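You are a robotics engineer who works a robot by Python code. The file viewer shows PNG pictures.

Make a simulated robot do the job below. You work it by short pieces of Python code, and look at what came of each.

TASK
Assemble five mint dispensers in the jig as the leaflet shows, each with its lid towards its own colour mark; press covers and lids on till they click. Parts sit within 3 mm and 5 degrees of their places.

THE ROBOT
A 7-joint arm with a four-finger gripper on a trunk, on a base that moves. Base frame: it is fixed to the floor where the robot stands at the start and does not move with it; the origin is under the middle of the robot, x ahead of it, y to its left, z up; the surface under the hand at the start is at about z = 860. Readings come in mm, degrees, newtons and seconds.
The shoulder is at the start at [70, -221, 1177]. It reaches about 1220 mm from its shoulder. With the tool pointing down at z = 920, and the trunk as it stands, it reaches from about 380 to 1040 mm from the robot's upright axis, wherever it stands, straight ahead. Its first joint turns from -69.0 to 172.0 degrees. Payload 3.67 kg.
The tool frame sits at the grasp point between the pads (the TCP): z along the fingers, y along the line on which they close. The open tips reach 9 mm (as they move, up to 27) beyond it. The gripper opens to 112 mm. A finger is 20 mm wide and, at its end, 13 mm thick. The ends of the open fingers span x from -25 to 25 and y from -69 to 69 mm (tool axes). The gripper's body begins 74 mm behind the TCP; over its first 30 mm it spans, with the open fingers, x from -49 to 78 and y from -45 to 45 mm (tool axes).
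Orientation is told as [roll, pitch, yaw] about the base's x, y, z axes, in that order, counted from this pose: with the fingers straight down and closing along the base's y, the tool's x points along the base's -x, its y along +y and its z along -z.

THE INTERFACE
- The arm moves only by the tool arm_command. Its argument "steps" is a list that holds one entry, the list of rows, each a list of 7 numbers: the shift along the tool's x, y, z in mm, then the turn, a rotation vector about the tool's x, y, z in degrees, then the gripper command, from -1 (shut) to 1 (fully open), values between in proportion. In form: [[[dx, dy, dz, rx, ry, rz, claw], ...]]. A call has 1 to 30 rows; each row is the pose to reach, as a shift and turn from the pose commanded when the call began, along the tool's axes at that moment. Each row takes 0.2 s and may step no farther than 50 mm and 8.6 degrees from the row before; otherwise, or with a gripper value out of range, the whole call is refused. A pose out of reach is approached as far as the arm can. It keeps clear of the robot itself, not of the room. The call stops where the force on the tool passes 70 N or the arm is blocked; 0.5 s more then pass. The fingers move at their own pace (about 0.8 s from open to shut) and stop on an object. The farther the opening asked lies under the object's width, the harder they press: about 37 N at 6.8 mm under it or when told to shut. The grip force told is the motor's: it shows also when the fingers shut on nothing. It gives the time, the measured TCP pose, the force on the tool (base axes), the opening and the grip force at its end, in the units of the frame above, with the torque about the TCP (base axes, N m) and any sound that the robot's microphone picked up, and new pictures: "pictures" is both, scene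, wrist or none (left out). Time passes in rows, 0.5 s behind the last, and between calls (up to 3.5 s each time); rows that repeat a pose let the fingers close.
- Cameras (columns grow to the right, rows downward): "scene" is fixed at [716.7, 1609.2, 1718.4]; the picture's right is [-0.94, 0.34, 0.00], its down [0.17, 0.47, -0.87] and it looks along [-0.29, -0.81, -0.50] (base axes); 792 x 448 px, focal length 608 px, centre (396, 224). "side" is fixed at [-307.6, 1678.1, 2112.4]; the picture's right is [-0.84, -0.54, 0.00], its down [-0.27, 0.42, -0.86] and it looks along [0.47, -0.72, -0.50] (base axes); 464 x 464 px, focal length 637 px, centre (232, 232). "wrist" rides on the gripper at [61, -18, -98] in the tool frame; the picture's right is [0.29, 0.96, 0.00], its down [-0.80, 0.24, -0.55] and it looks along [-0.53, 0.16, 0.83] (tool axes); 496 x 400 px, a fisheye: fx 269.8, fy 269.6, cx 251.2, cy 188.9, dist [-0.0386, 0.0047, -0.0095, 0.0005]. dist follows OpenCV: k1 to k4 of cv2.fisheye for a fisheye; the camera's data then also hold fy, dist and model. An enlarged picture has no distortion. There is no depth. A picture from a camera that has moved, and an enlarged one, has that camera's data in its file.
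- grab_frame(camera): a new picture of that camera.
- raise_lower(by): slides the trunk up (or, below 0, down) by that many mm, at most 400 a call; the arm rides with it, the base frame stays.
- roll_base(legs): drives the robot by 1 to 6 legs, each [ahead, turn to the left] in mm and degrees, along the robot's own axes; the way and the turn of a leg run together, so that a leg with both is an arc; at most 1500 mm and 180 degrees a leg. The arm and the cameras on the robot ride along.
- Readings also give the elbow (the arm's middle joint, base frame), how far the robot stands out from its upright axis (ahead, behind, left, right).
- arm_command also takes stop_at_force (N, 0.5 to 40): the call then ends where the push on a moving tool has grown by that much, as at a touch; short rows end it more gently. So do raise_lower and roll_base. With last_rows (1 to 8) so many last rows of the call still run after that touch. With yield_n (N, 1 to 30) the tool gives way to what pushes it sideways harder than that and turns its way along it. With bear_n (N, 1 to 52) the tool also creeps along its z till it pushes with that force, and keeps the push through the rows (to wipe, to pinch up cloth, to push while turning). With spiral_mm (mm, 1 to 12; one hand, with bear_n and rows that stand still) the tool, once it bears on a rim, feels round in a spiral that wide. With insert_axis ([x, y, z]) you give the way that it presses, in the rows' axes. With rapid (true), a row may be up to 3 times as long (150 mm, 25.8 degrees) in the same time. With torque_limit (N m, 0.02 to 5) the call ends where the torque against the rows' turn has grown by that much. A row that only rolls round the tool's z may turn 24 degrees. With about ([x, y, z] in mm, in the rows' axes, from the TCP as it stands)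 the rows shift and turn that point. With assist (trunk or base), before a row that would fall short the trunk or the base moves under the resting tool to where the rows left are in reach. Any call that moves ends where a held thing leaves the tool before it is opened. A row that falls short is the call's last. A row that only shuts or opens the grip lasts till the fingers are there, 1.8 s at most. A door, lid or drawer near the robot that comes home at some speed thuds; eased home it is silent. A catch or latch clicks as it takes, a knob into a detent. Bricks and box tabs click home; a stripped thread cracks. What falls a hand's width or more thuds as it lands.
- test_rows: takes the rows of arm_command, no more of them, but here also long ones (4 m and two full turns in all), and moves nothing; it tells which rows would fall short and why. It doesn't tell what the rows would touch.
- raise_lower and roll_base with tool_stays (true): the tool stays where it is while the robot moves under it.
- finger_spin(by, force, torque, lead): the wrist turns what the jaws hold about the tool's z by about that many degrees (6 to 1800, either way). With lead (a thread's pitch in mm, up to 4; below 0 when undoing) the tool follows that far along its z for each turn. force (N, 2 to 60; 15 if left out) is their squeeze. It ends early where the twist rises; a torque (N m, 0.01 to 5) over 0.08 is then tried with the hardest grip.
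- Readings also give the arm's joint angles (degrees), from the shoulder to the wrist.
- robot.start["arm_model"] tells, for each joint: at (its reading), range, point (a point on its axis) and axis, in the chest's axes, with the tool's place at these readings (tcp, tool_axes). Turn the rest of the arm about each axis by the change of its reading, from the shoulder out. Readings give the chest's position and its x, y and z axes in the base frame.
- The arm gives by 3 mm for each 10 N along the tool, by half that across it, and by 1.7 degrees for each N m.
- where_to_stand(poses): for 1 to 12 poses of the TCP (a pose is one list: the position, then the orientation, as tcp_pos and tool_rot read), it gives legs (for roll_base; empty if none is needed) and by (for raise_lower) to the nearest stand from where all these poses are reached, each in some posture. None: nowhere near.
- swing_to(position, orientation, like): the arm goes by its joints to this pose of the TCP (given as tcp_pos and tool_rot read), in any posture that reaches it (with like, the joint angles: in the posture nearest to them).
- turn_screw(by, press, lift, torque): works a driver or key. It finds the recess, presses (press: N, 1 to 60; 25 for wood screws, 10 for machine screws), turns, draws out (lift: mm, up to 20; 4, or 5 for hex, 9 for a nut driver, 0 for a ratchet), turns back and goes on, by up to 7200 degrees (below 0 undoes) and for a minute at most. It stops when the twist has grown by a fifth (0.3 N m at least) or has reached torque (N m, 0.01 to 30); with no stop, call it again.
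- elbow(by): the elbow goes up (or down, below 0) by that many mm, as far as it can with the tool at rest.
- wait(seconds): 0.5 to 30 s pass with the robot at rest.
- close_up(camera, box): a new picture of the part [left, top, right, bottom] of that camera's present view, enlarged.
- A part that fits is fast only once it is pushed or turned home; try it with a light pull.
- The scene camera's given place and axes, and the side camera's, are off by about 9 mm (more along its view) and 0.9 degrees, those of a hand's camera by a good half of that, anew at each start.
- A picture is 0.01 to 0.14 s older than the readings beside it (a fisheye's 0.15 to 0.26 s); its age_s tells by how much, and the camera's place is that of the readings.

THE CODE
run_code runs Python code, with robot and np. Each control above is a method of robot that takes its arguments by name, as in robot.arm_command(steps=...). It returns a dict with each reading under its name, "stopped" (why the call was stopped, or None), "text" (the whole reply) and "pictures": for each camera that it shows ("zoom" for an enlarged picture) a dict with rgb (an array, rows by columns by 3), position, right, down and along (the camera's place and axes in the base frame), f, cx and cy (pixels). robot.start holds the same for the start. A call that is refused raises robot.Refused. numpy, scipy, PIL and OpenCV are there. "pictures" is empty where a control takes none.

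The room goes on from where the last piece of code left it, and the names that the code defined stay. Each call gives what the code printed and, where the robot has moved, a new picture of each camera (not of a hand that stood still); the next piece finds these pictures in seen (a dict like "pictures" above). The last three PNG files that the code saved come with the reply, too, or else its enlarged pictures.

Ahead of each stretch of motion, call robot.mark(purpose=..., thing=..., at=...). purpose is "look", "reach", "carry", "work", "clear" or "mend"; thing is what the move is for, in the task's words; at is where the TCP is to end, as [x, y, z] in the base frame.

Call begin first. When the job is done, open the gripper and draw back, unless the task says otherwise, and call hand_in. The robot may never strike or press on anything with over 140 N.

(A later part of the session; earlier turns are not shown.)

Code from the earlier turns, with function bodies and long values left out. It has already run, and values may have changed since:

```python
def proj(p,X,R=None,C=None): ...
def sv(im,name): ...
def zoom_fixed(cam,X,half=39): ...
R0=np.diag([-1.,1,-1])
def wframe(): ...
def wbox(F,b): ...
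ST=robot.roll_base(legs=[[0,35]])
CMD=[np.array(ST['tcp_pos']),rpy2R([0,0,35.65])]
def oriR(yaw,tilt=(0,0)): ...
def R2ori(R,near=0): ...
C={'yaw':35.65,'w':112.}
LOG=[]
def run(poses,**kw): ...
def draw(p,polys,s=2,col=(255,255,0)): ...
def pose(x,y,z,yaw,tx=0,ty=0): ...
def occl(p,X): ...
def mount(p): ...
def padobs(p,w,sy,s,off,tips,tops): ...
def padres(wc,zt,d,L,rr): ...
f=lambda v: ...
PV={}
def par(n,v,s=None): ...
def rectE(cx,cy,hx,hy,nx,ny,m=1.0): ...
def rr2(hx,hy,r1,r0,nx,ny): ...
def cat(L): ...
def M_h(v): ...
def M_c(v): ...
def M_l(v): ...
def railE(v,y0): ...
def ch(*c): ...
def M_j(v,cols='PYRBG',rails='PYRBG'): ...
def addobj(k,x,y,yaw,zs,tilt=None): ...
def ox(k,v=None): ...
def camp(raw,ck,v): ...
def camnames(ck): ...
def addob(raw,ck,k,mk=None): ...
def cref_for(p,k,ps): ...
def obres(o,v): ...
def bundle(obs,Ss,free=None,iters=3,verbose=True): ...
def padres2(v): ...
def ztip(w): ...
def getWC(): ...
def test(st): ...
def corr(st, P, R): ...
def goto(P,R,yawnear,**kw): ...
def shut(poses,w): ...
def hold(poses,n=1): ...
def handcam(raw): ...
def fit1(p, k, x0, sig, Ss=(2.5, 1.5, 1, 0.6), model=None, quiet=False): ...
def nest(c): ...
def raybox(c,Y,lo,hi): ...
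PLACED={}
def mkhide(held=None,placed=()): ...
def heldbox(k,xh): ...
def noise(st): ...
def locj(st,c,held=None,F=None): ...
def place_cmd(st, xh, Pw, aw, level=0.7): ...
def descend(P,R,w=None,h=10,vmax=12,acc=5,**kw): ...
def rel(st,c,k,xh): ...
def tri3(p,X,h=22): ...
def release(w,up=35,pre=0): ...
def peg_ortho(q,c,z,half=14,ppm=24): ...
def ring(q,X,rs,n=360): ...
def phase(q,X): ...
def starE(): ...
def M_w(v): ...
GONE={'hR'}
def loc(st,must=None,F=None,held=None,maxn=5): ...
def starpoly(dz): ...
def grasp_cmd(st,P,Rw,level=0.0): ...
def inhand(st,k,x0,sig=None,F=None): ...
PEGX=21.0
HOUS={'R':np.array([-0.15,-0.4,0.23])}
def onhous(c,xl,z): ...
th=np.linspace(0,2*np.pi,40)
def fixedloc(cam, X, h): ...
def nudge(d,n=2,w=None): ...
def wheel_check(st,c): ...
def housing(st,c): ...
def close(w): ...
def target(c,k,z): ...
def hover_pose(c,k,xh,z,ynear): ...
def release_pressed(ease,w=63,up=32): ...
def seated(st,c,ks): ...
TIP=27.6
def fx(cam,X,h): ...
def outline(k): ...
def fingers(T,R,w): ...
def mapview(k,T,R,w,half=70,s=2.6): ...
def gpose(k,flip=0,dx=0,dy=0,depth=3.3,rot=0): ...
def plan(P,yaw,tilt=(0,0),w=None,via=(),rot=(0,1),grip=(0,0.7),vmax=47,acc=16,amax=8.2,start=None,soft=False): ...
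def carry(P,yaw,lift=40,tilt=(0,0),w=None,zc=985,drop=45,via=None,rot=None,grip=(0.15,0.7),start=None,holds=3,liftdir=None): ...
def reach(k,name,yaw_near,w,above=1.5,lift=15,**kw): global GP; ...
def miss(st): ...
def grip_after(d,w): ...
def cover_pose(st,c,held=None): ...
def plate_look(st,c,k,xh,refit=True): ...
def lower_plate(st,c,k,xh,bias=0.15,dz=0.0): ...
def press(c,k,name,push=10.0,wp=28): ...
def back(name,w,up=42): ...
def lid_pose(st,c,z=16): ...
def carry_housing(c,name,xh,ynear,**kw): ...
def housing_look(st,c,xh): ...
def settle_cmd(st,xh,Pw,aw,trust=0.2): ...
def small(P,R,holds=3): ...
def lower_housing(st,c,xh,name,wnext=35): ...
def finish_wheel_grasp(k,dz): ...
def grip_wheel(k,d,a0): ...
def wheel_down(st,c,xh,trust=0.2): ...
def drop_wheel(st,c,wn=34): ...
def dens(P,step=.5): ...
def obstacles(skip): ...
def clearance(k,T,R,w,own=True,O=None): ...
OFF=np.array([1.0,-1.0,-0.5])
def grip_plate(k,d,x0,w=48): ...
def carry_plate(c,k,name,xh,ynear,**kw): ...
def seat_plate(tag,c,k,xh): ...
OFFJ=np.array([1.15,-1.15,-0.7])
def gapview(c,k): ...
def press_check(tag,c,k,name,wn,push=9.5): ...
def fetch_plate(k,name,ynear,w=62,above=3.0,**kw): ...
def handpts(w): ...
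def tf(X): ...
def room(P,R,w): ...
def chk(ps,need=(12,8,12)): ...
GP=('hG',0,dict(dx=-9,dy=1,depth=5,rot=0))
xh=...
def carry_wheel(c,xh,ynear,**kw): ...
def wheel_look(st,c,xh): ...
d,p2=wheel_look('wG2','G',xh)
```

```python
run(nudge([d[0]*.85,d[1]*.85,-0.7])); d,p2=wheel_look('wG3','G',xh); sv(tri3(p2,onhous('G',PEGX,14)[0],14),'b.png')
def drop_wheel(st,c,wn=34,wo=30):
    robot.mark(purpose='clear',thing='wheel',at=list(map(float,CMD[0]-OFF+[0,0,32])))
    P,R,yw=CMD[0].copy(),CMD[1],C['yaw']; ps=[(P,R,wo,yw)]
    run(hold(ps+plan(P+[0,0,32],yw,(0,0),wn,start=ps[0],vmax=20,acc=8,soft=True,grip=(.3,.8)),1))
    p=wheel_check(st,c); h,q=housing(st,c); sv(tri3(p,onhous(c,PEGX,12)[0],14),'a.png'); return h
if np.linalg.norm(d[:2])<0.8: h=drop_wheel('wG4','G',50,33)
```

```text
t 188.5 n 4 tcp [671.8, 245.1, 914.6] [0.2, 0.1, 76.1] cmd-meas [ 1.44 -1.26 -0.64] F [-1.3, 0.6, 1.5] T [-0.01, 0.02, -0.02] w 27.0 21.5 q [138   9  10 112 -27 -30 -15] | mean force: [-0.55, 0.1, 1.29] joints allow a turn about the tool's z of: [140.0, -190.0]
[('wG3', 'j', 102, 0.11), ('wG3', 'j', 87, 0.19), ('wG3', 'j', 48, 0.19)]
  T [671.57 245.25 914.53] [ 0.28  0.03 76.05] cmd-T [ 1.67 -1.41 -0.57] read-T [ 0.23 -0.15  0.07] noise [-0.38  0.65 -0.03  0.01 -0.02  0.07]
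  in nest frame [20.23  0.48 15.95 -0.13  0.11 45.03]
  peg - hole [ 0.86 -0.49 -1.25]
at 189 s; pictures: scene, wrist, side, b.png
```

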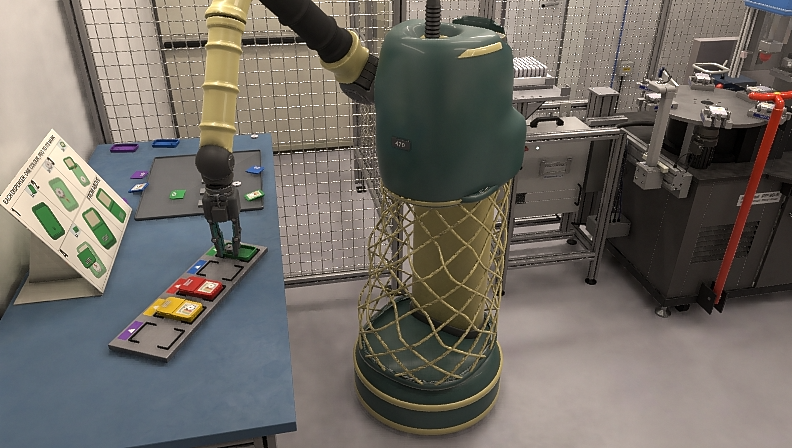

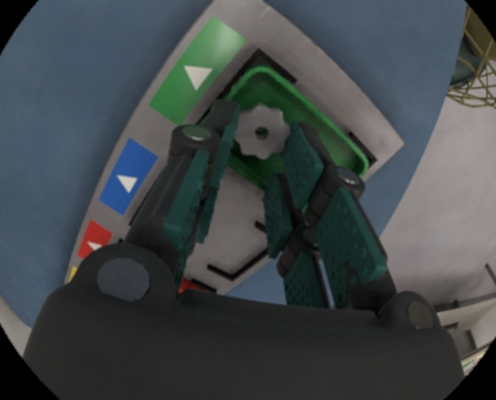

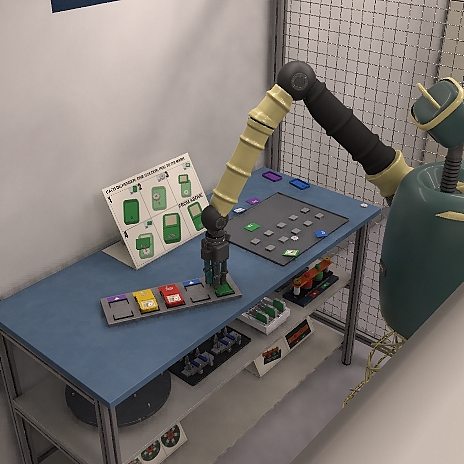

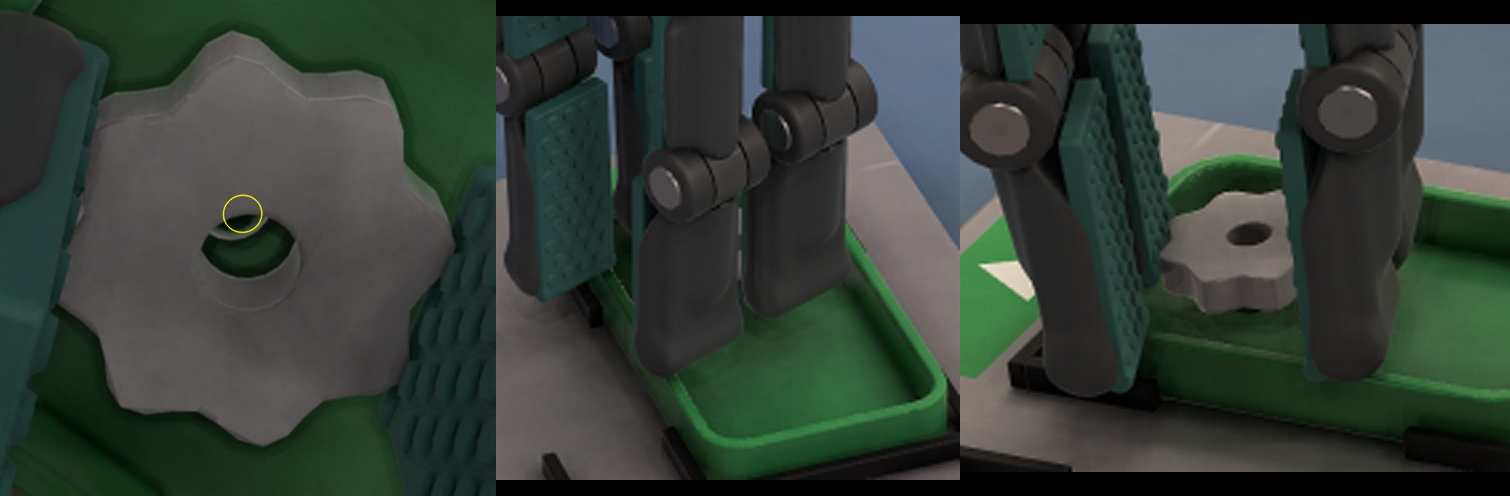

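```python
h=drop_wheel('wG4','G',50,33); print(h)
```

```text
t 190.6 n 7 tcp [671.6, 246.0, 948.1] [0.3, 0.1, 76.1] cmd-meas [ 1.64 -2.16 -2.14] F [0.4, 0.6, -0.1] T [-0.01, 0.02, -0.04] w 49.7 0.1 q [141  10  11 112 -26 -33 -15] | joints allow a turn about the tool's z of: [130.0, -190.0]
[('wG4', 'j', 105, 0.15), ('wG4', 'j', 90, 0.31), ('wG4', 'j', 39, 0.3)]
  T [672.42 245.79 945.58] [ 0.37  0.01 76.04] cmd-T [ 0.82 -1.95  0.38] read-T [-0.82  0.21  2.52] noise [-0.31 -0.49 -0.44 -0.03 -0.02  0.09]
   w1 [668.58 229.91 882.88  11.11   0.02   0.02] sd [0.03 0.12 0.41 0.24 0.78 0.8 ] n [80] med [0.35]
  wheel in nest [21.37 -0.02  8.54]
   hG [651.24 242.72 886.75 -36.71   0.     0.01] sd [0.25 0.34 0.44 0.15 0.29 0.3 ] n [27] med [0.23]
  housing G [-0.19 -0.04 -0.17] top 12.403152142363865
[-0.19 -0.04 -0.17]
at 191 s; pictures: scene, wrist, side, a.png
```

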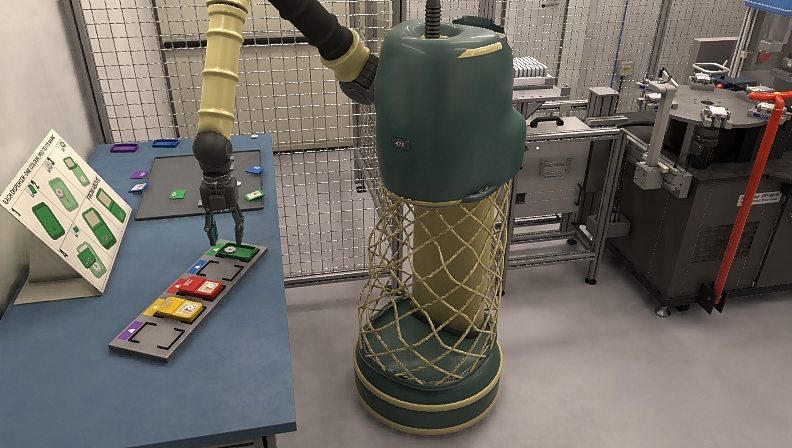

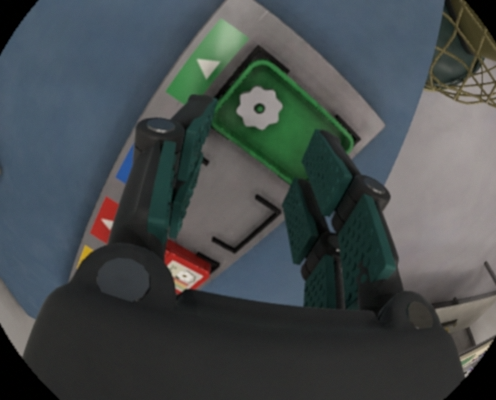

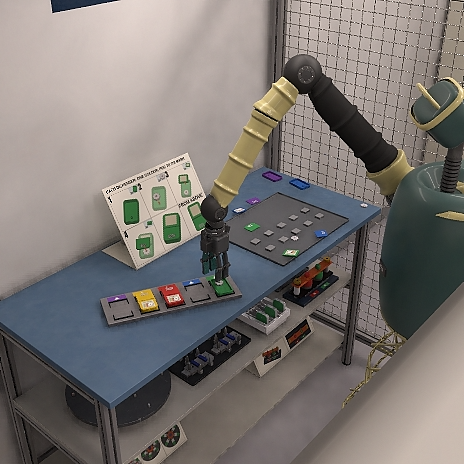

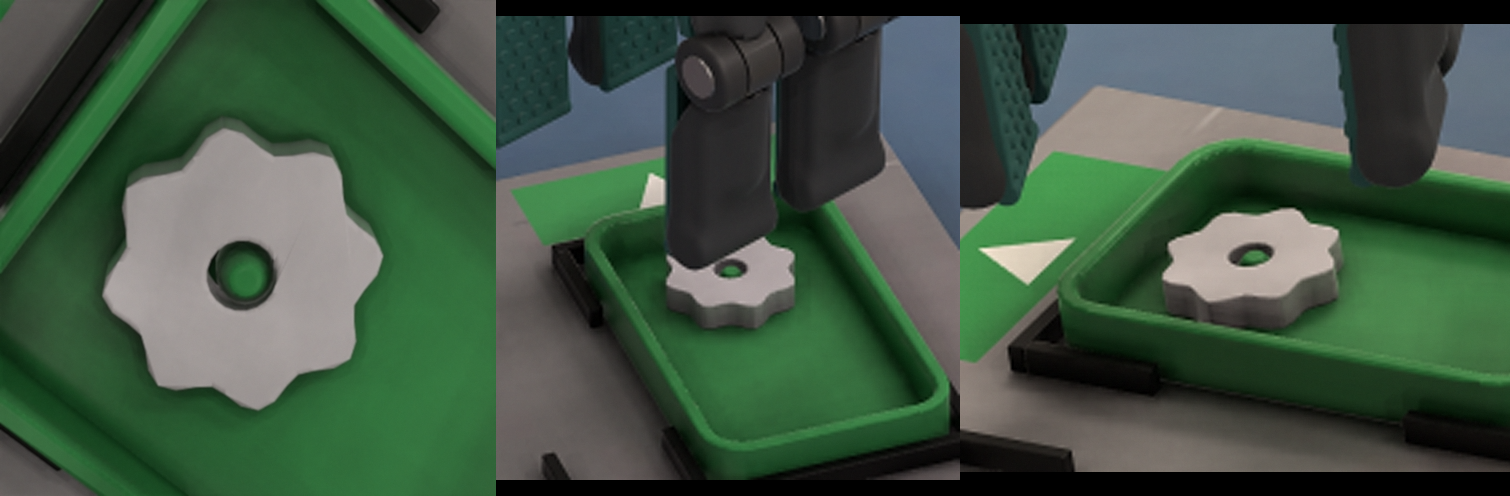

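```python
HOUS['G']=(HOUS['G']*2+h)/3
ims=[]; print(ox('cG'),ox('lG'))
for dx,dy in((0,0),(3,0),(-3,0)):
    T,R=gpose('cG',1,depth=3,dx=dx,dy=dy); ims.append(mapview('cG',T,R,62)); print(dx,dy,T,R2ori(R,90),clearance('cG',T,R,62),[f[:,2].min().round(1) for f in fingers(T,R,62)])
sv(np.hstack(ims),'b.png')
a=zoom_fixed('side',ox('cG')[:3],14); b=zoom_fixed('scene',ox('cG')[:3],16); sv(np.hstack([a['rgb'][:448],b['rgb']]),'a.png')
```

```text
[562.38 -79.11 871.85 -79.13   1.66   8.28] [ 781.   -167.32  867.93  -10.82    0.      0.  ]
0 0 [565.65 -79.77 894.31] (np.float64(100.86529520899836), array([1.66, 8.28])) {'cG': 4.0} [np.float64(872.8), np.float64(874.5), np.float64(862.6), np.float64(864.3)]
3 0 [565.09 -76.82 894.48] (np.float64(100.86529520899836), array([1.66, 8.28])) {'cG': 4.0} [np.float64(873.0), np.float64(874.6), np.float64(862.8), np.float64(864.4)]
-3 0 [566.2  -82.71 894.14] (np.float64(100.86529520899836), array([1.66, 8.28])) {'cG': 4.0} [np.float64(872.6), np.float64(874.3), np.float64(862.4), np.float64(864.1)]
at 191 s; pictures: b.png, a.png
```

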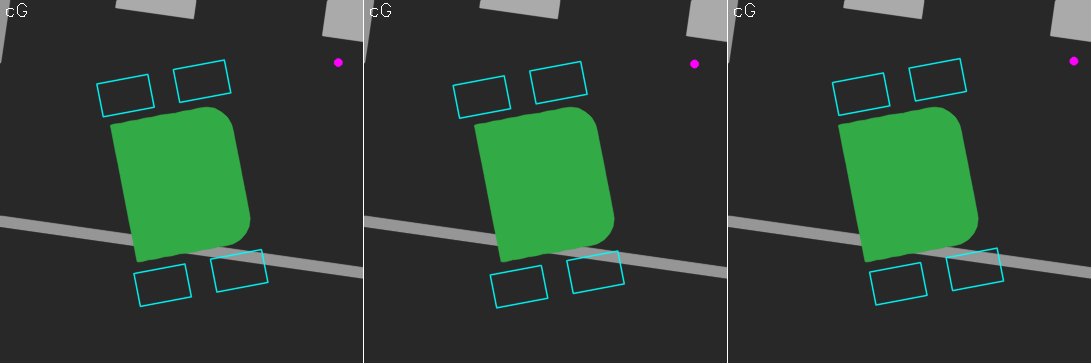

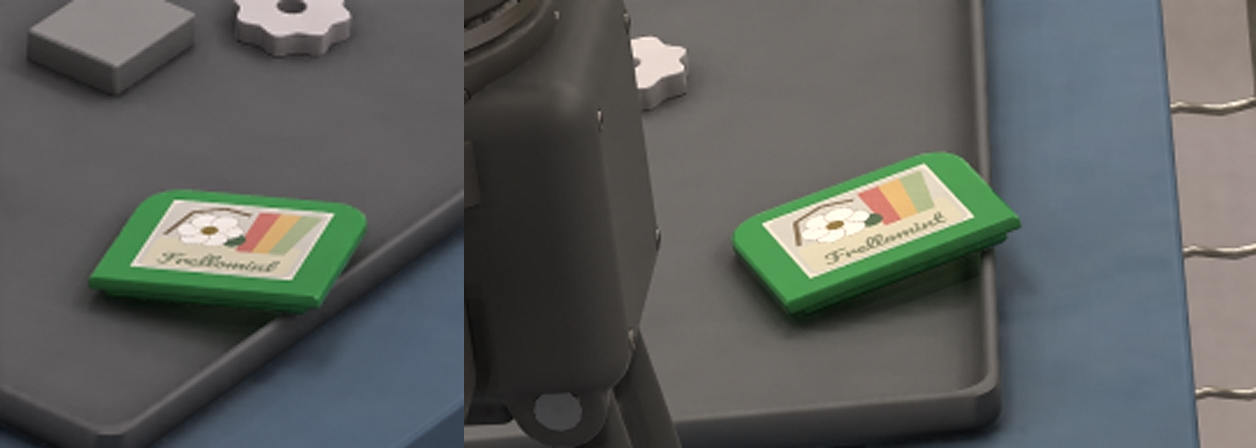

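```python
xh=fetch_plate('cG','green cover',100,w=61,dx=0); print(xh)
```

```text
grasp [565.65 -79.77 894.31] 100.86529520899836 [1.66 8.28]
  room: leaflet, wall, fence [246.02 466.64 508.66] rows 16
t 193.9 n 16 tcp [566.3, -81.6, 897.8] [8.1, -3.3, 100.3] cmd-meas [ 0.78  0.75 -1.02] F [-0.2, 0.1, -0.9] T [-0.01, 0.02, 0.04] w 60.6 0.1 q [157  34 -18 139 -54 -25 -43] | mean force: [0.32, 0.11, 0.03] joints allow a turn about the tool's z of: [330.0, -150.0]
[('cGa', 'cG', 114, 0.51)]
  T [565.68 -81.45 896.78] [  8.22  -3.42 100.35] cmd-T [ 1.4   0.6  -0.01] read-T [ 0.62 -0.15  1.02] noise [-0.96  0.33  0.2   0.06  0.03  0.03] sd [0.16 0.17 0.18]
  miss (hand axes) [ 1.52 -0.64 -2.51] rot [-0.35  0.31  0.19]
   cG [562.53 -79.28 872.25 -79.3    0.83   7.87] sd [0.07 0.09 0.18 0.16 0.26 0.36] n [114] med [0.45]
  free fit - map [ 0.14 -0.16  0.41 -0.1  -0.79 -0.44]
t 195.0 n 5 tcp [566.2, -78.5, 896.0] [8.1, -3.2, 100.2] cmd-meas [ 0.66 -1.46 -1.96] F [-0.2, 0.4, 1.1] T [0.0, -0.06, -0.02] w 60.6 0.3 q [157  34 -18 139 -54 -24 -42] | mean force: [-0.16, -0.98, 1.39] joints allow a turn about the tool's z of: [330.0, -150.0]
[('cGb', 'cG', 114, 0.5)]
  T [565.38 -79.13 894.57] [  8.06  -3.33 100.34] cmd-T [ 1.48 -0.84 -0.52] read-T [0.82 0.63 1.43] noise [-0.95 -0.66 -0.52  0.02  0.03  0.03] sd [0.16 0.15 0.17]
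  miss (hand axes) [-0.67 -0.2  -0.21] rot [-0.17  0.25  0.16]
   cG [562.55 -79.31 872.33 -79.37   0.8    7.66] sd [0.07 0.08 0.18 0.16 0.26 0.36] n [114] med [0.46]
  free fit - map [ 0.16 -0.19  0.49 -0.12 -0.79 -0.65]
t 195.8 n 1 tcp [566.2, -78.6, 896.3] [7.9, -3.0, 100.7] cmd-meas [ 0.66 -1.36 -2.26] F [1.9, 0.1, 4.3] T [-0.01, 0.07, 0.01] w 53.9 29.7 q [157  34 -18 139 -54 -24 -42] | mean force: [0.82, -0.17, 3.48] joints allow a turn about the tool's z of: [330.0, -150.0]
   cG [ -0.06  -0.07 -22.82 180.4   -1.6   -1.26] sd [0.1  0.05 0.23 0.19 0.42 0.31] n [89] med [0.32]
[ -0.06  -0.07 -22.82 180.4   -1.6   -1.26]
at 196 s; pictures: scene, wrist, side, a.png
```

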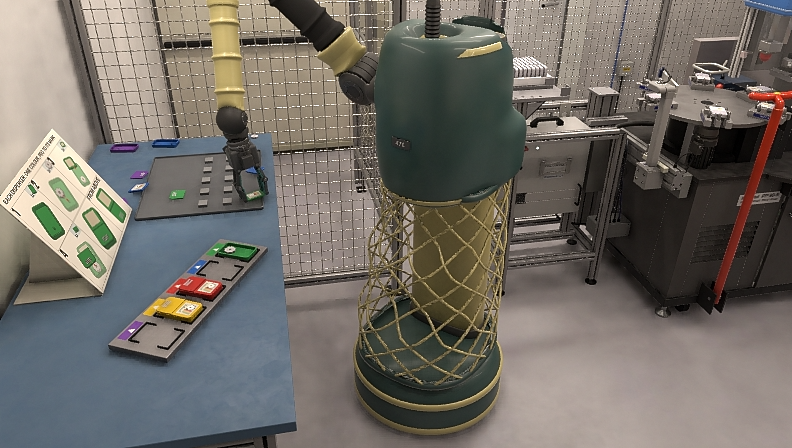

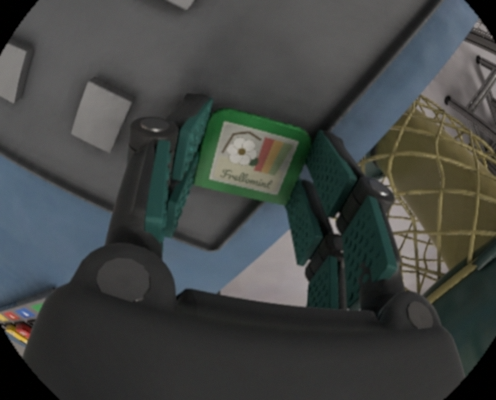

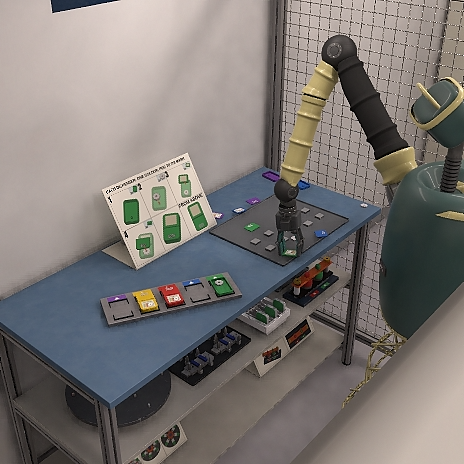

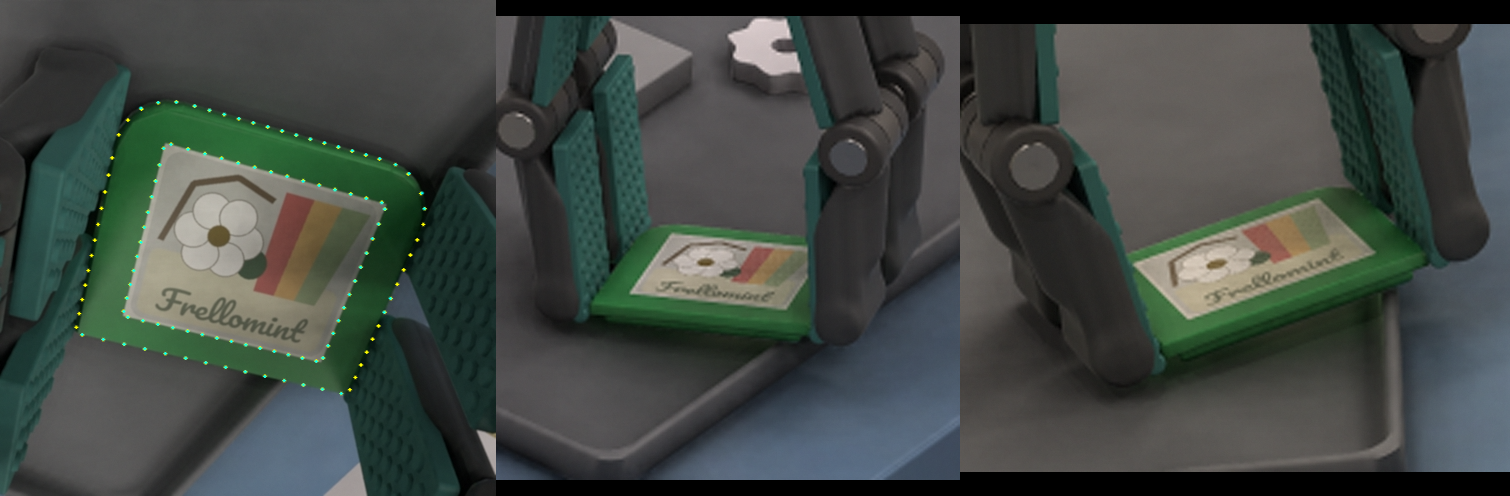

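```python
carry_plate('G','cG','green cover',xh,-36.5)
x2,p2=plate_look('cG0','G','cG',xh); print(x2-xh); sv(tri3(p2,target('G','cG',18)[0],14),'a.png')
```

```text
room: leaflet, wall, fence [260.83 488.97 508.29] rows 26
t 201.1 n 26 tcp [635.2, 253.9, 919.7] [1.3, 1.6, -37.0] cmd-meas [ 0.48 -0.67 -1.15] F [-0.6, 0.1, 0.0] T [-0.04, 0.01, 0.0] w 53.9 29.0 q [142 -10  -1 116  24 -26  56] | mean force: [0.07, 0.15, -0.08] joints allow a turn about the tool's z of: [20.0, -310.0]
   cG [ -0.08  -0.07 -22.75 180.31  -1.87  -1.29] sd [0.08 0.04 0.19 0.16 0.33 0.26] n [78] med [0.4]
[('cG0', 'j', 131, 0.33), ('cG0', 'j', 75, 0.17)]
  T [634.4  254.35 919.96] [  1.44   1.4  -37.08] cmd-T [ 1.28 -1.11 -1.41] read-T [ 0.8  -0.45 -0.26] noise [-0.79  0.25 -0.46 -0.05 -0.01  0.09]
  in nest frame [-21.27  -0.22  22.88   0.42  -0.11 179.75]
  part - seat [-0.16 -0.17  7.58] yaw -0.24769711225764013
[-0.02  0.01  0.07 -0.09 -0.26 -0.03]
at 201 s; pictures: scene, wrist, side, a.png
```

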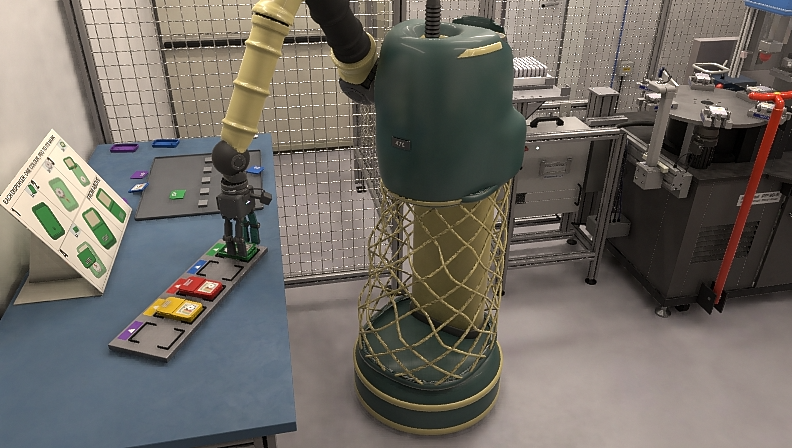

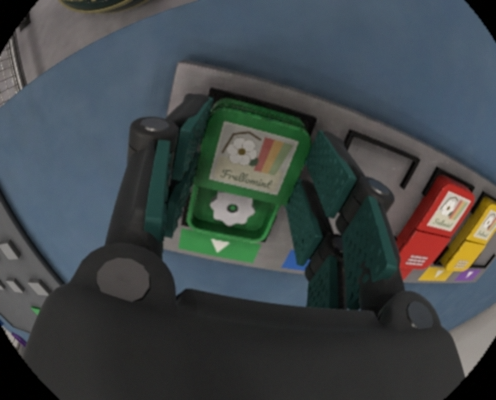

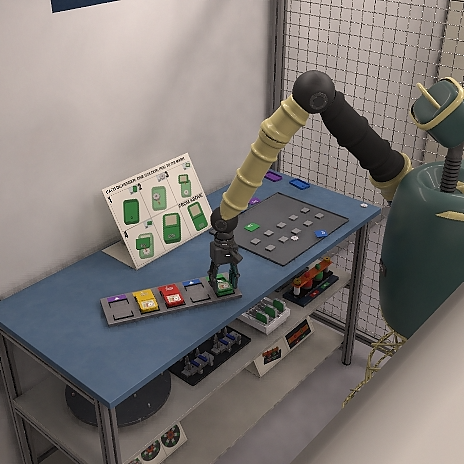

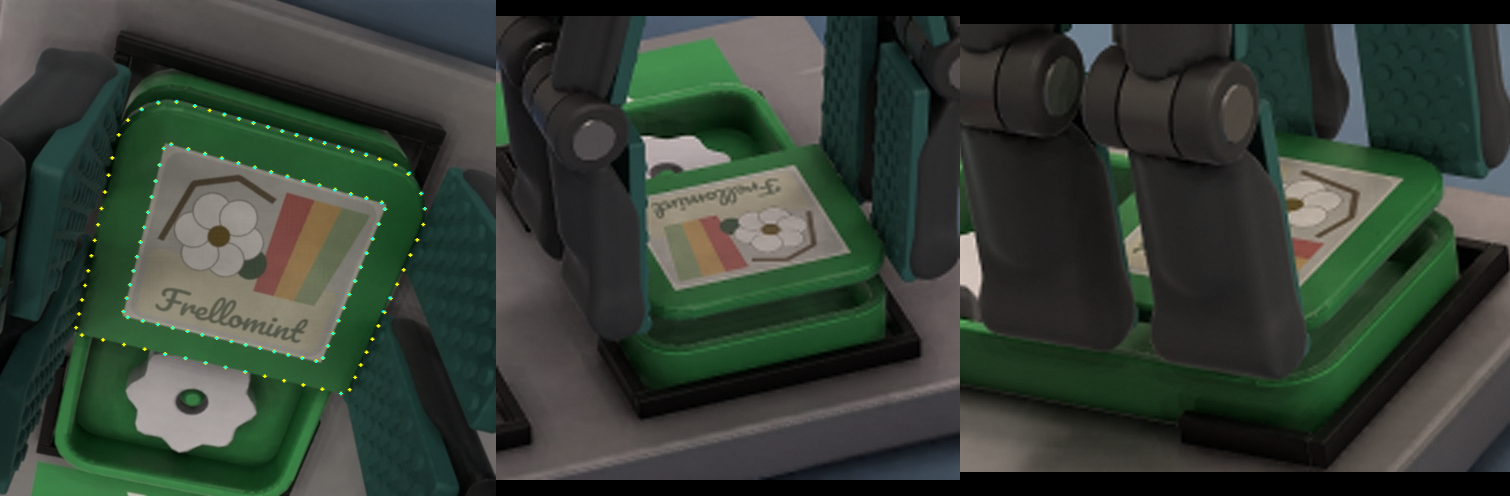

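```python
def press(c,k,name,push=10.0,wp=28):
    Pt,a=target(c,k,15.15); Pt=Pt+pose(0,0,0,a)[1]@[4.4 if k[0]=='l' else 0,0,0]; P=Pt+[0,0,TIP]+OFF
    P0_,R1,yw=CMD[0].copy(),CMD[1],C['yaw']; up=P+[0,0,6.5]; R=oriR(yw,(0,0))
    ps=[(P0_+[0,0,.8],R1,61,yw),(P0_+[0,0,1.2],R1,61,yw),((P0_+up)/2+[0,0,1],R1,61,yw),(up,R,61,yw),(up+[0,0,.5],R,61,yw),(up+[0,0,.5],R,wp,yw)]
    ps+=[(P+[0,0,z],R,wp,yw) for z in(3.5,0.5,-2.5,-5.5,-8,-push,-push,-push)]
    robot.mark(purpose='work',thing=name,at=list(map(float,Pt+[0,0,TIP]))); run(ps)
xh,e=seat_plate('cG','G','cG',xh)
```

```text
cG [ -0.07  -0.06 -22.76 180.31  -1.85  -1.28] sd [0.08 0.04 0.19 0.16 0.33 0.26] n [78] med [0.37]
[('cG1', 'j', 130, 0.32), ('cG1', 'j', 74, 0.17)]
  T [634.4  254.33 919.96] [  1.44   1.4  -37.08] cmd-T [ 1.29 -1.1  -1.41] read-T [ 0.8  -0.43 -0.26] noise [-0.79  0.24 -0.46 -0.04 -0.01  0.09]
  in nest frame [-21.26  -0.23  22.88   0.4   -0.12 179.75]
  part - seat [-0.14 -0.18  7.58] yaw -0.24708993780981814
  shift [ 0.22  0.06 -7.54]
t 202.6 n 7 tcp [634.5, 254.5, 913.1] [1.3, 1.6, -37.0] cmd-meas [ 1.4  -1.2  -2.09] F [-0.2, 0.9, 0.2] T [-0.02, 0.03, 0.0] w 53.9 29.3 q [141 -10  -1 116  24 -26  56] | mean force: [-0.37, 0.21, 1.56] joints allow a turn about the tool's z of: [30.0, -310.0] heard: snap
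   cG [  0.07  -0.04 -22.91 180.34  -1.71  -1.26] sd [0.09 0.04 0.18 0.15 0.32 0.24] n [67] med [0.11]
[('cG3', 'j', 127, 0.35), ('cG3', 'j', 69, 0.16)]
  T [634.59 254.37 913.18] [  1.47   1.35 -37.04] cmd-T [ 1.31 -1.08 -2.17] read-T [-0.09  0.13 -0.08] noise [-1.2  -0.05 -0.   -0.08  0.01  0.05]
  in nest frame [-21.1   -0.08  16.06   0.26  -0.08 179.84]
  part - seat [ 0.01 -0.03  0.76] yaw -0.162425196145648
  in nest frame [-21.1   -0.08  16.06   0.26  -0.08 179.84]
at 203 s; pictures: scene, wrist, side, a.png
```

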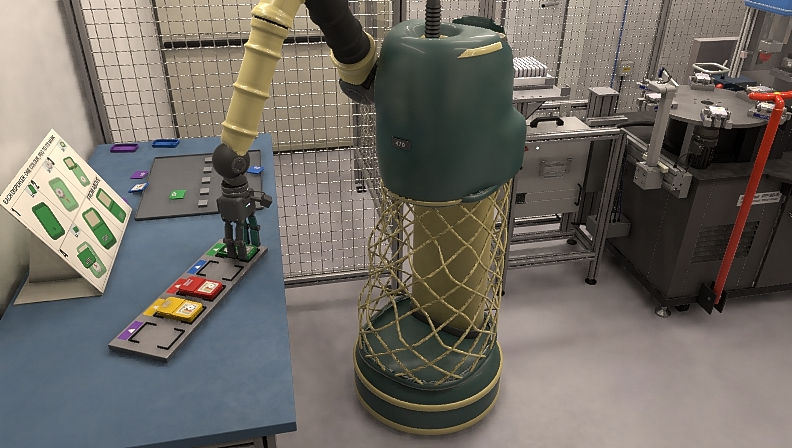

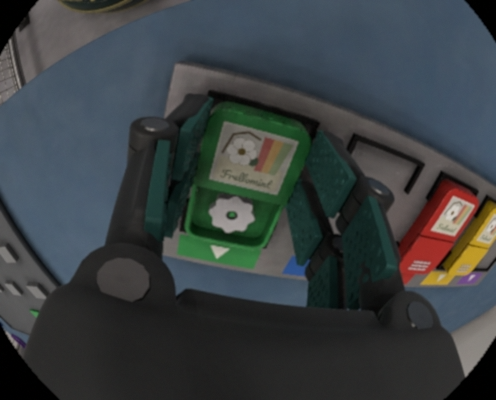

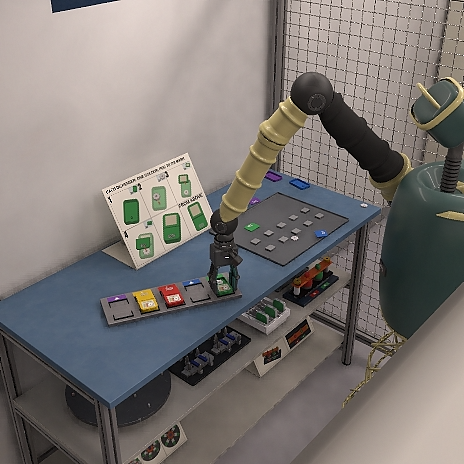

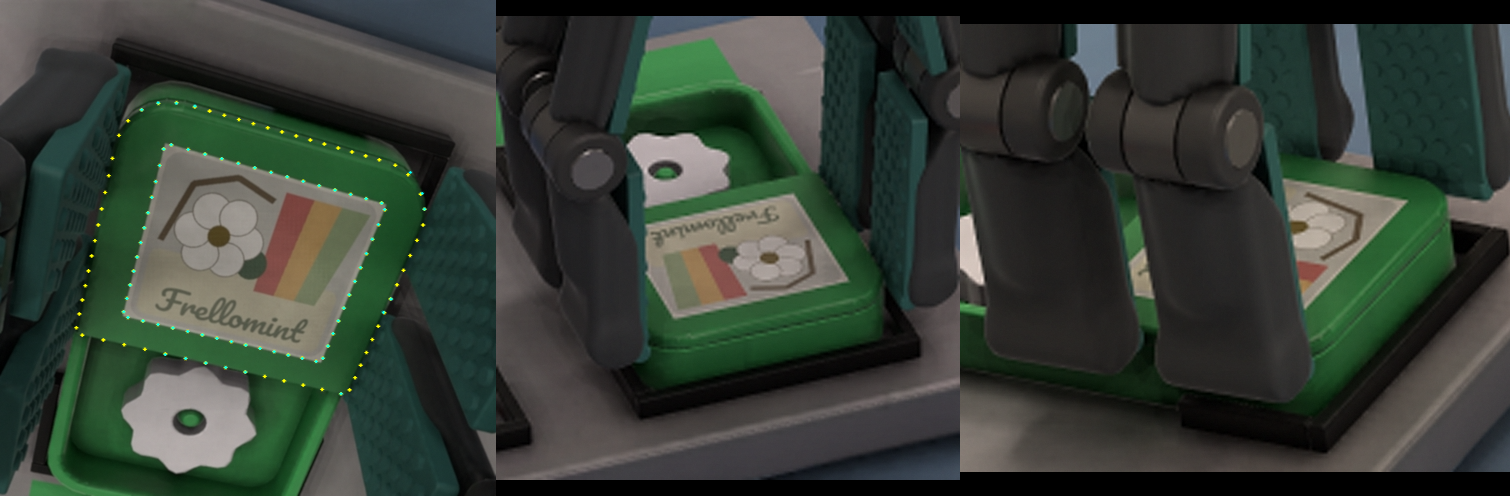

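```python
heard=press_check('cG','G','cG','green cover',61,push=8.5); print(heard)
```

```text
t 206.2 n 14 tcp [633.7, 256.5, 917.7] [0.0, -0.1, -36.8] cmd-meas [ 1.72 -2.33 -9.61] F [0.1, -0.1, 20.3] T [-0.11, 0.01, -0.02] w 28.6 1.1 q [141 -13  -2 115  24 -28  57] | mean force: [0.05, 0.1, 20.45] joints allow a turn about the tool's z of: [10.0, -310.0]
[('cG4', 'j', 127, 0.35), ('cG4', 'j', 69, 0.3)]
  T [633.95 255.64 917.38] [ -0.02  -0.21 -36.72] cmd-T [ 1.47 -1.47 -9.29] read-T [-0.25  0.86  0.32] noise [-0.68 -0.07 -0.44 -0.06 -0.    0.06]
  tcp above jig 43.036977355676186
False
at 206 s; pictures: scene, wrist, side, a.png
```

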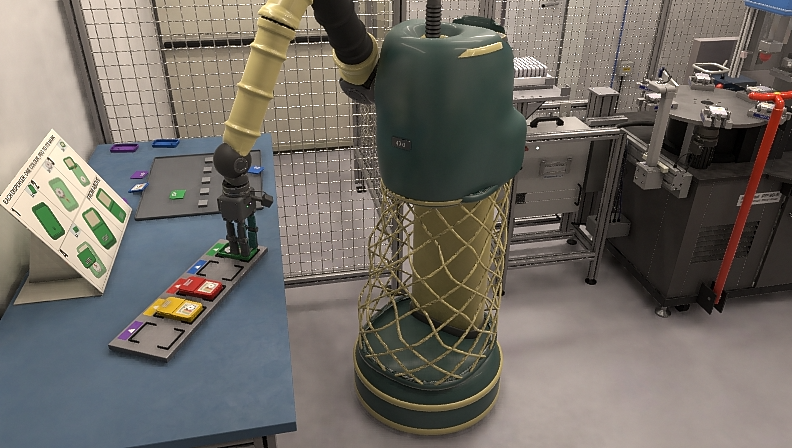

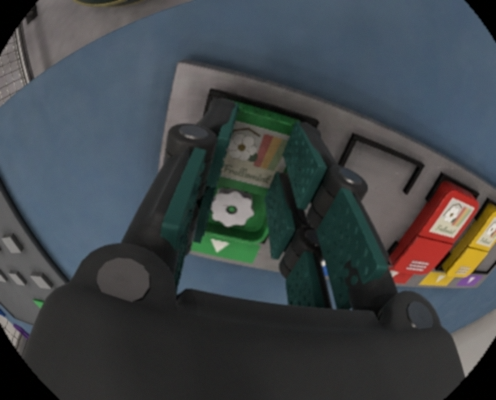

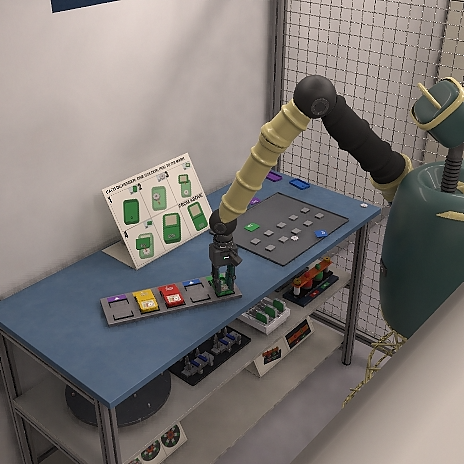

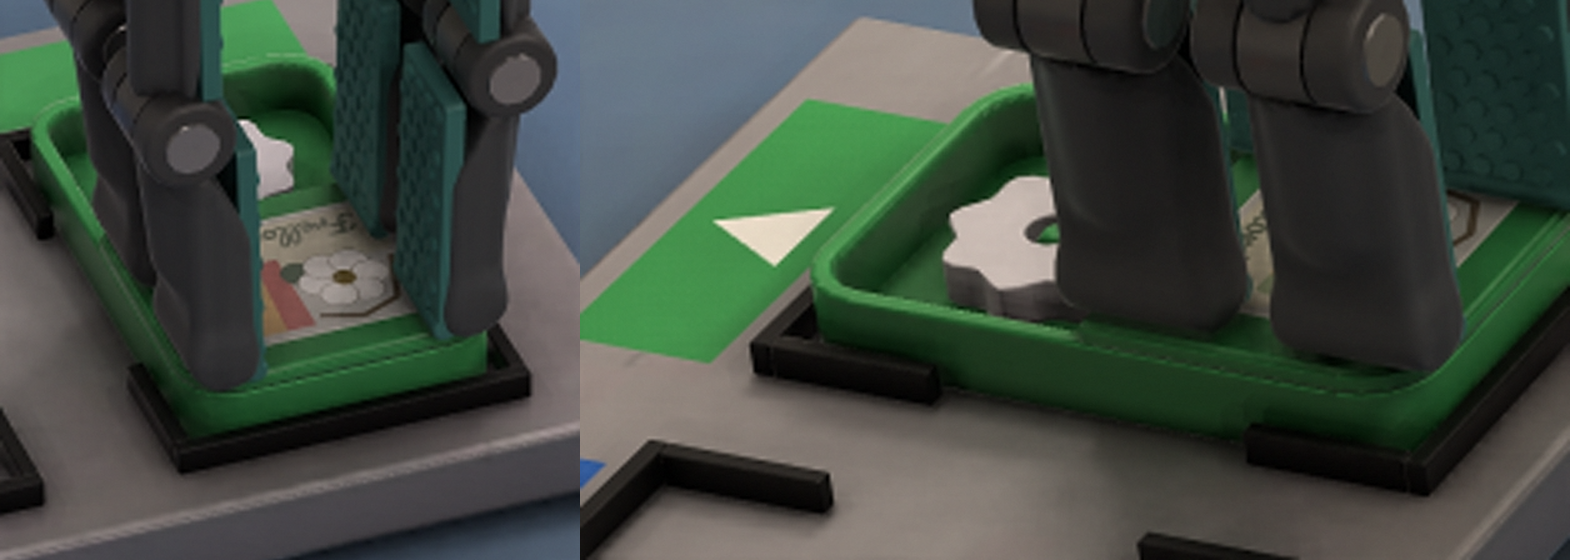

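```python
back('green cover',61); PLACED['G']=17; locj('cG5','G'); HOUS['G'],im=cover_pose('cG5','G'); sv(gapview('G','cG'),'a.png'); sv(im,'b.png')
print([ (i,[l for l in t.split('\n') if l.startswith(('heard','clock','force:'))]) for i,t in enumerate(LOG) if 'heard' in t])
for flip,dx in((0,4.8),(1,-4.8)):
    T,R=gpose('lG',flip,depth=3,dx=dx); print(T,R2ori(R,-30),clearance('lG',T,R,62),room(T,R,62))
```

```text
t 207.5 n 6 tcp [634.0, 255.0, 951.8] [-0.1, -0.1, -36.8] cmd-meas [ 1.42 -0.83 -1.71] F [-0.2, 0.1, 0.5] T [-0.01, -0.01, 0.02] w 61.1 0.2 q [144 -13  -2 115  24 -31  58] | joints allow a turn about the tool's z of: [0.0, -310.0]
[('cG5', 'j', 171, 0.29), ('cG5', 'j', 106, 0.15)]
  T [633.57 256.11 950.12] [ -0.08  -0.23 -36.78] cmd-T [ 1.86 -1.93 -0.03] read-T [ 0.43 -1.11  1.68] noise [-0.2   0.25 -2.4  -0.04  0.06  0.09]
   cG [634.   255.31 889.81 143.33  -0.03  -0.03] sd [0.06 0.04 0.16 0.12 0.18 0.18] n [52] med [0.07]
  housing by cover [-0.44 -0.24 -0.13]
[(18, ['clock: 51.4', 'force: [-2.4, -2.5, 19.0]', 'heard: snap']), (19, ['clock: 53.8', 'force: [-0.3, 0.9, -0.4]', 'heard: pop']), (20, ['clock: 56.1', 'force: [-2.4, -0.2, 18.9]', 'heard: snap']), (26, ['clock: 72.3', 'force: [-2.0, -2.2, 26.0]', 'heard: snap']), (50, ['clock: 134.1', 'force: [-0.2, -2.2, 18.4]', 'heard: snap']), (57, ['clock: 153.1', 'force: [-1.4, -1.2, 22.3]', 'heard: snap']), (77, ['clock: 202.6', 'force: [-0.2, 0.9, 0.2]', 'heard: snap'])]
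[ 785.71 -168.23  890.63] (np.float64(-10.821473294169266), array([0., 0.])) {'lG': 4.0} [ 79.49 294.68 490.19]
[ 785.71 -168.23  890.63] (np.float64(-190.82147329416932), array([0., 0.])) {'lG': 4.0} [ 79.49 250.83 490.19]
at 208 s; pictures: scene, wrist, side, a.png, b.png
```

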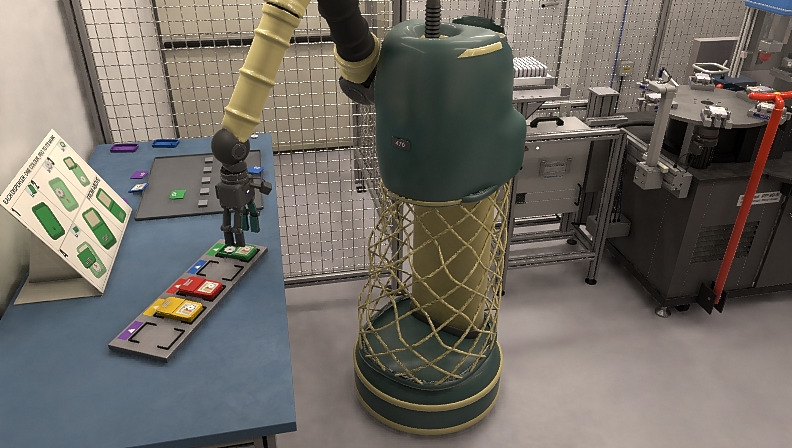

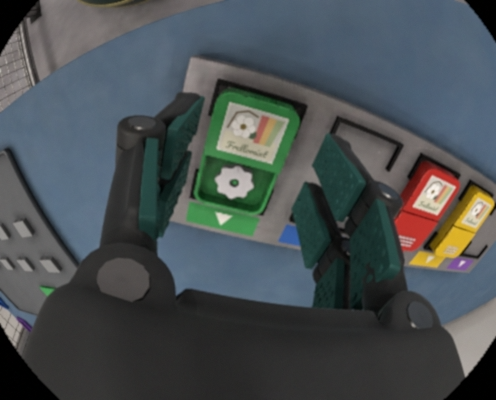

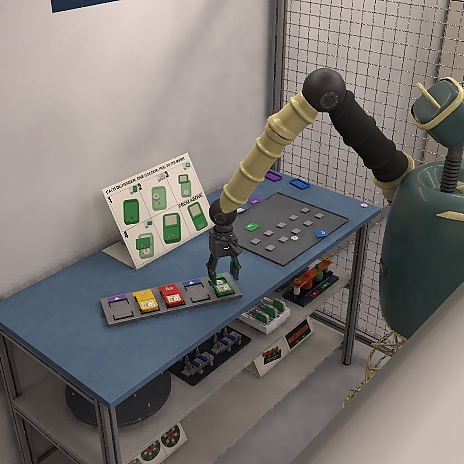

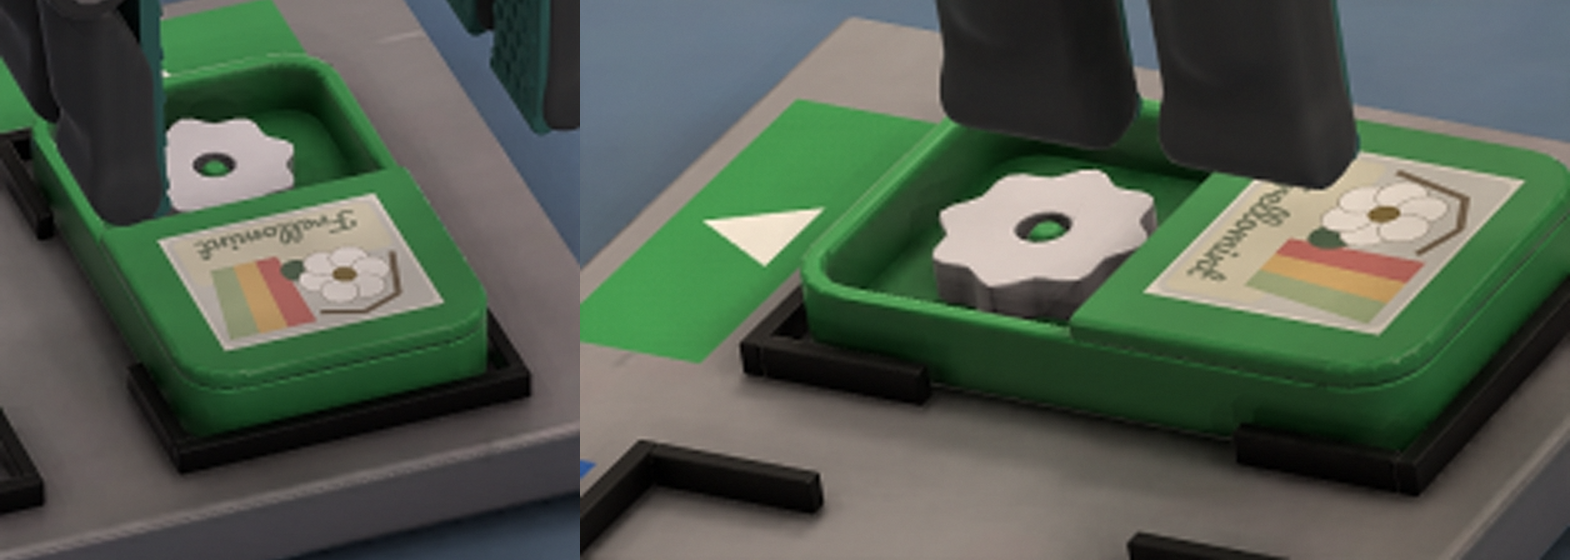

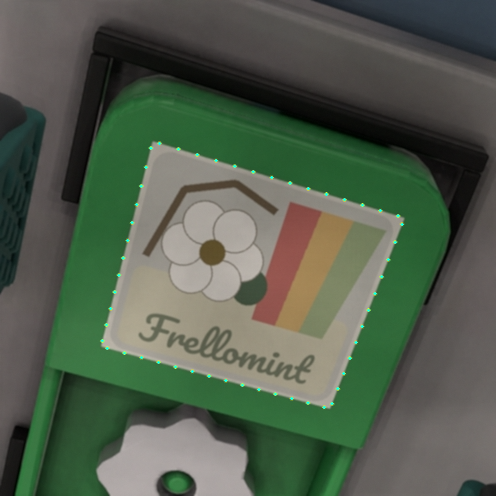

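```python
xh=fetch_plate('lG','green lid',-11,w=62,dx=4.8); print(xh)
```

```text
grasp [ 785.71 -168.23  890.63] -10.821473294169266 [0. 0.]
  room: leaflet, wall, fence [ 80.92 294.68 490.19] rows 19
t 211.4 n 19 tcp [786.1, -168.3, 894.1] [-0.2, 0.0, -10.9] cmd-meas [ 0.61 -0.93 -0.97] F [0.6, 0.1, 0.2] T [-0.01, 0.0, -0.02] w 61.1 0.0 q [146  26 -29 115  -7 -24  15] | mean force: [0.17, 0.1, -0.01] joints allow a turn about the tool's z of: [220.0, -240.0]
[('lGa', 'lG', 110, 0.27)]
  T [ 785.86 -169.24  892.64] [ -0.05  -0.02 -10.85] cmd-T [0.85 0.02 0.49] read-T [0.24 0.94 1.46] noise [-0.65 -0.95 -1.36 -0.03  0.01 -0.04] sd [0.16 0.18 0.16]
  miss (hand axes) [-0.33  0.97 -2.01] rot [0.05 0.02 0.21]
   lG [ 780.95 -167.37  868.08  -10.43    0.41    0.44] sd [0.08 0.05 0.19 0.17 0.37 0.35] n [110] med [0.28]
  free fit - map [-0.04 -0.03  0.15  0.22  0.41  0.44]
t 212.5 n 5 tcp [785.8, -167.5, 891.9] [-0.2, 0.0, -10.9] cmd-meas [ 0.84 -1.22 -1.27] F [0.1, -0.3, 0.1] T [-0.01, 0.0, 0.0] w 61.1 0.1 q [146  26 -29 114  -7 -24  15] | mean force: [0.11, -0.14, 0.02] joints allow a turn about the tool's z of: [220.0, -240.0]
[('lGb', 'lG', 110, 0.24)]
  T [ 786.07 -168.45  890.46] [ -0.14  -0.17 -10.89] cmd-T [ 0.57 -0.27  0.17] read-T [-0.27  0.95  1.44] noise [ 0.33 -1.51 -0.88 -0.04 -0.02 -0.03] sd [0.15 0.17 0.16]
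  miss (hand axes) [-0.39  0.15  0.17] rot [0.14 0.17 0.3 ]
   lG [ 780.91 -167.35  868.17  -10.51    0.23    0.55] sd [0.08 0.05 0.19 0.17 0.37 0.35] n [110] med [0.29]
  free fit - map [-0.08 -0.01  0.24  0.09  0.23  0.55]
t 213.4 n 1 tcp [785.6, -167.9, 891.9] [-0.1, 0.1, -10.9] cmd-meas [ 1.04 -0.82 -1.27] F [-0.3, 0.3, 0.1] T [0.02, -0.01, 0.0] w 54.2 29.4 q [146  26 -29 114  -7 -24  15] | mean force: [0.23, -0.08, -0.07] joints allow a turn about the tool's z of: [220.0, -240.0]
   lG [ -4.91  -0.05 -22.5   -0.39  -0.35  -0.74] sd [0.14 0.1  0.34 0.23 0.48 0.52] n [85] med [0.12]
[ -4.91  -0.05 -22.5   -0.39  -0.35  -0.74]
at 213 s; pictures: scene, wrist, side, a.png
```

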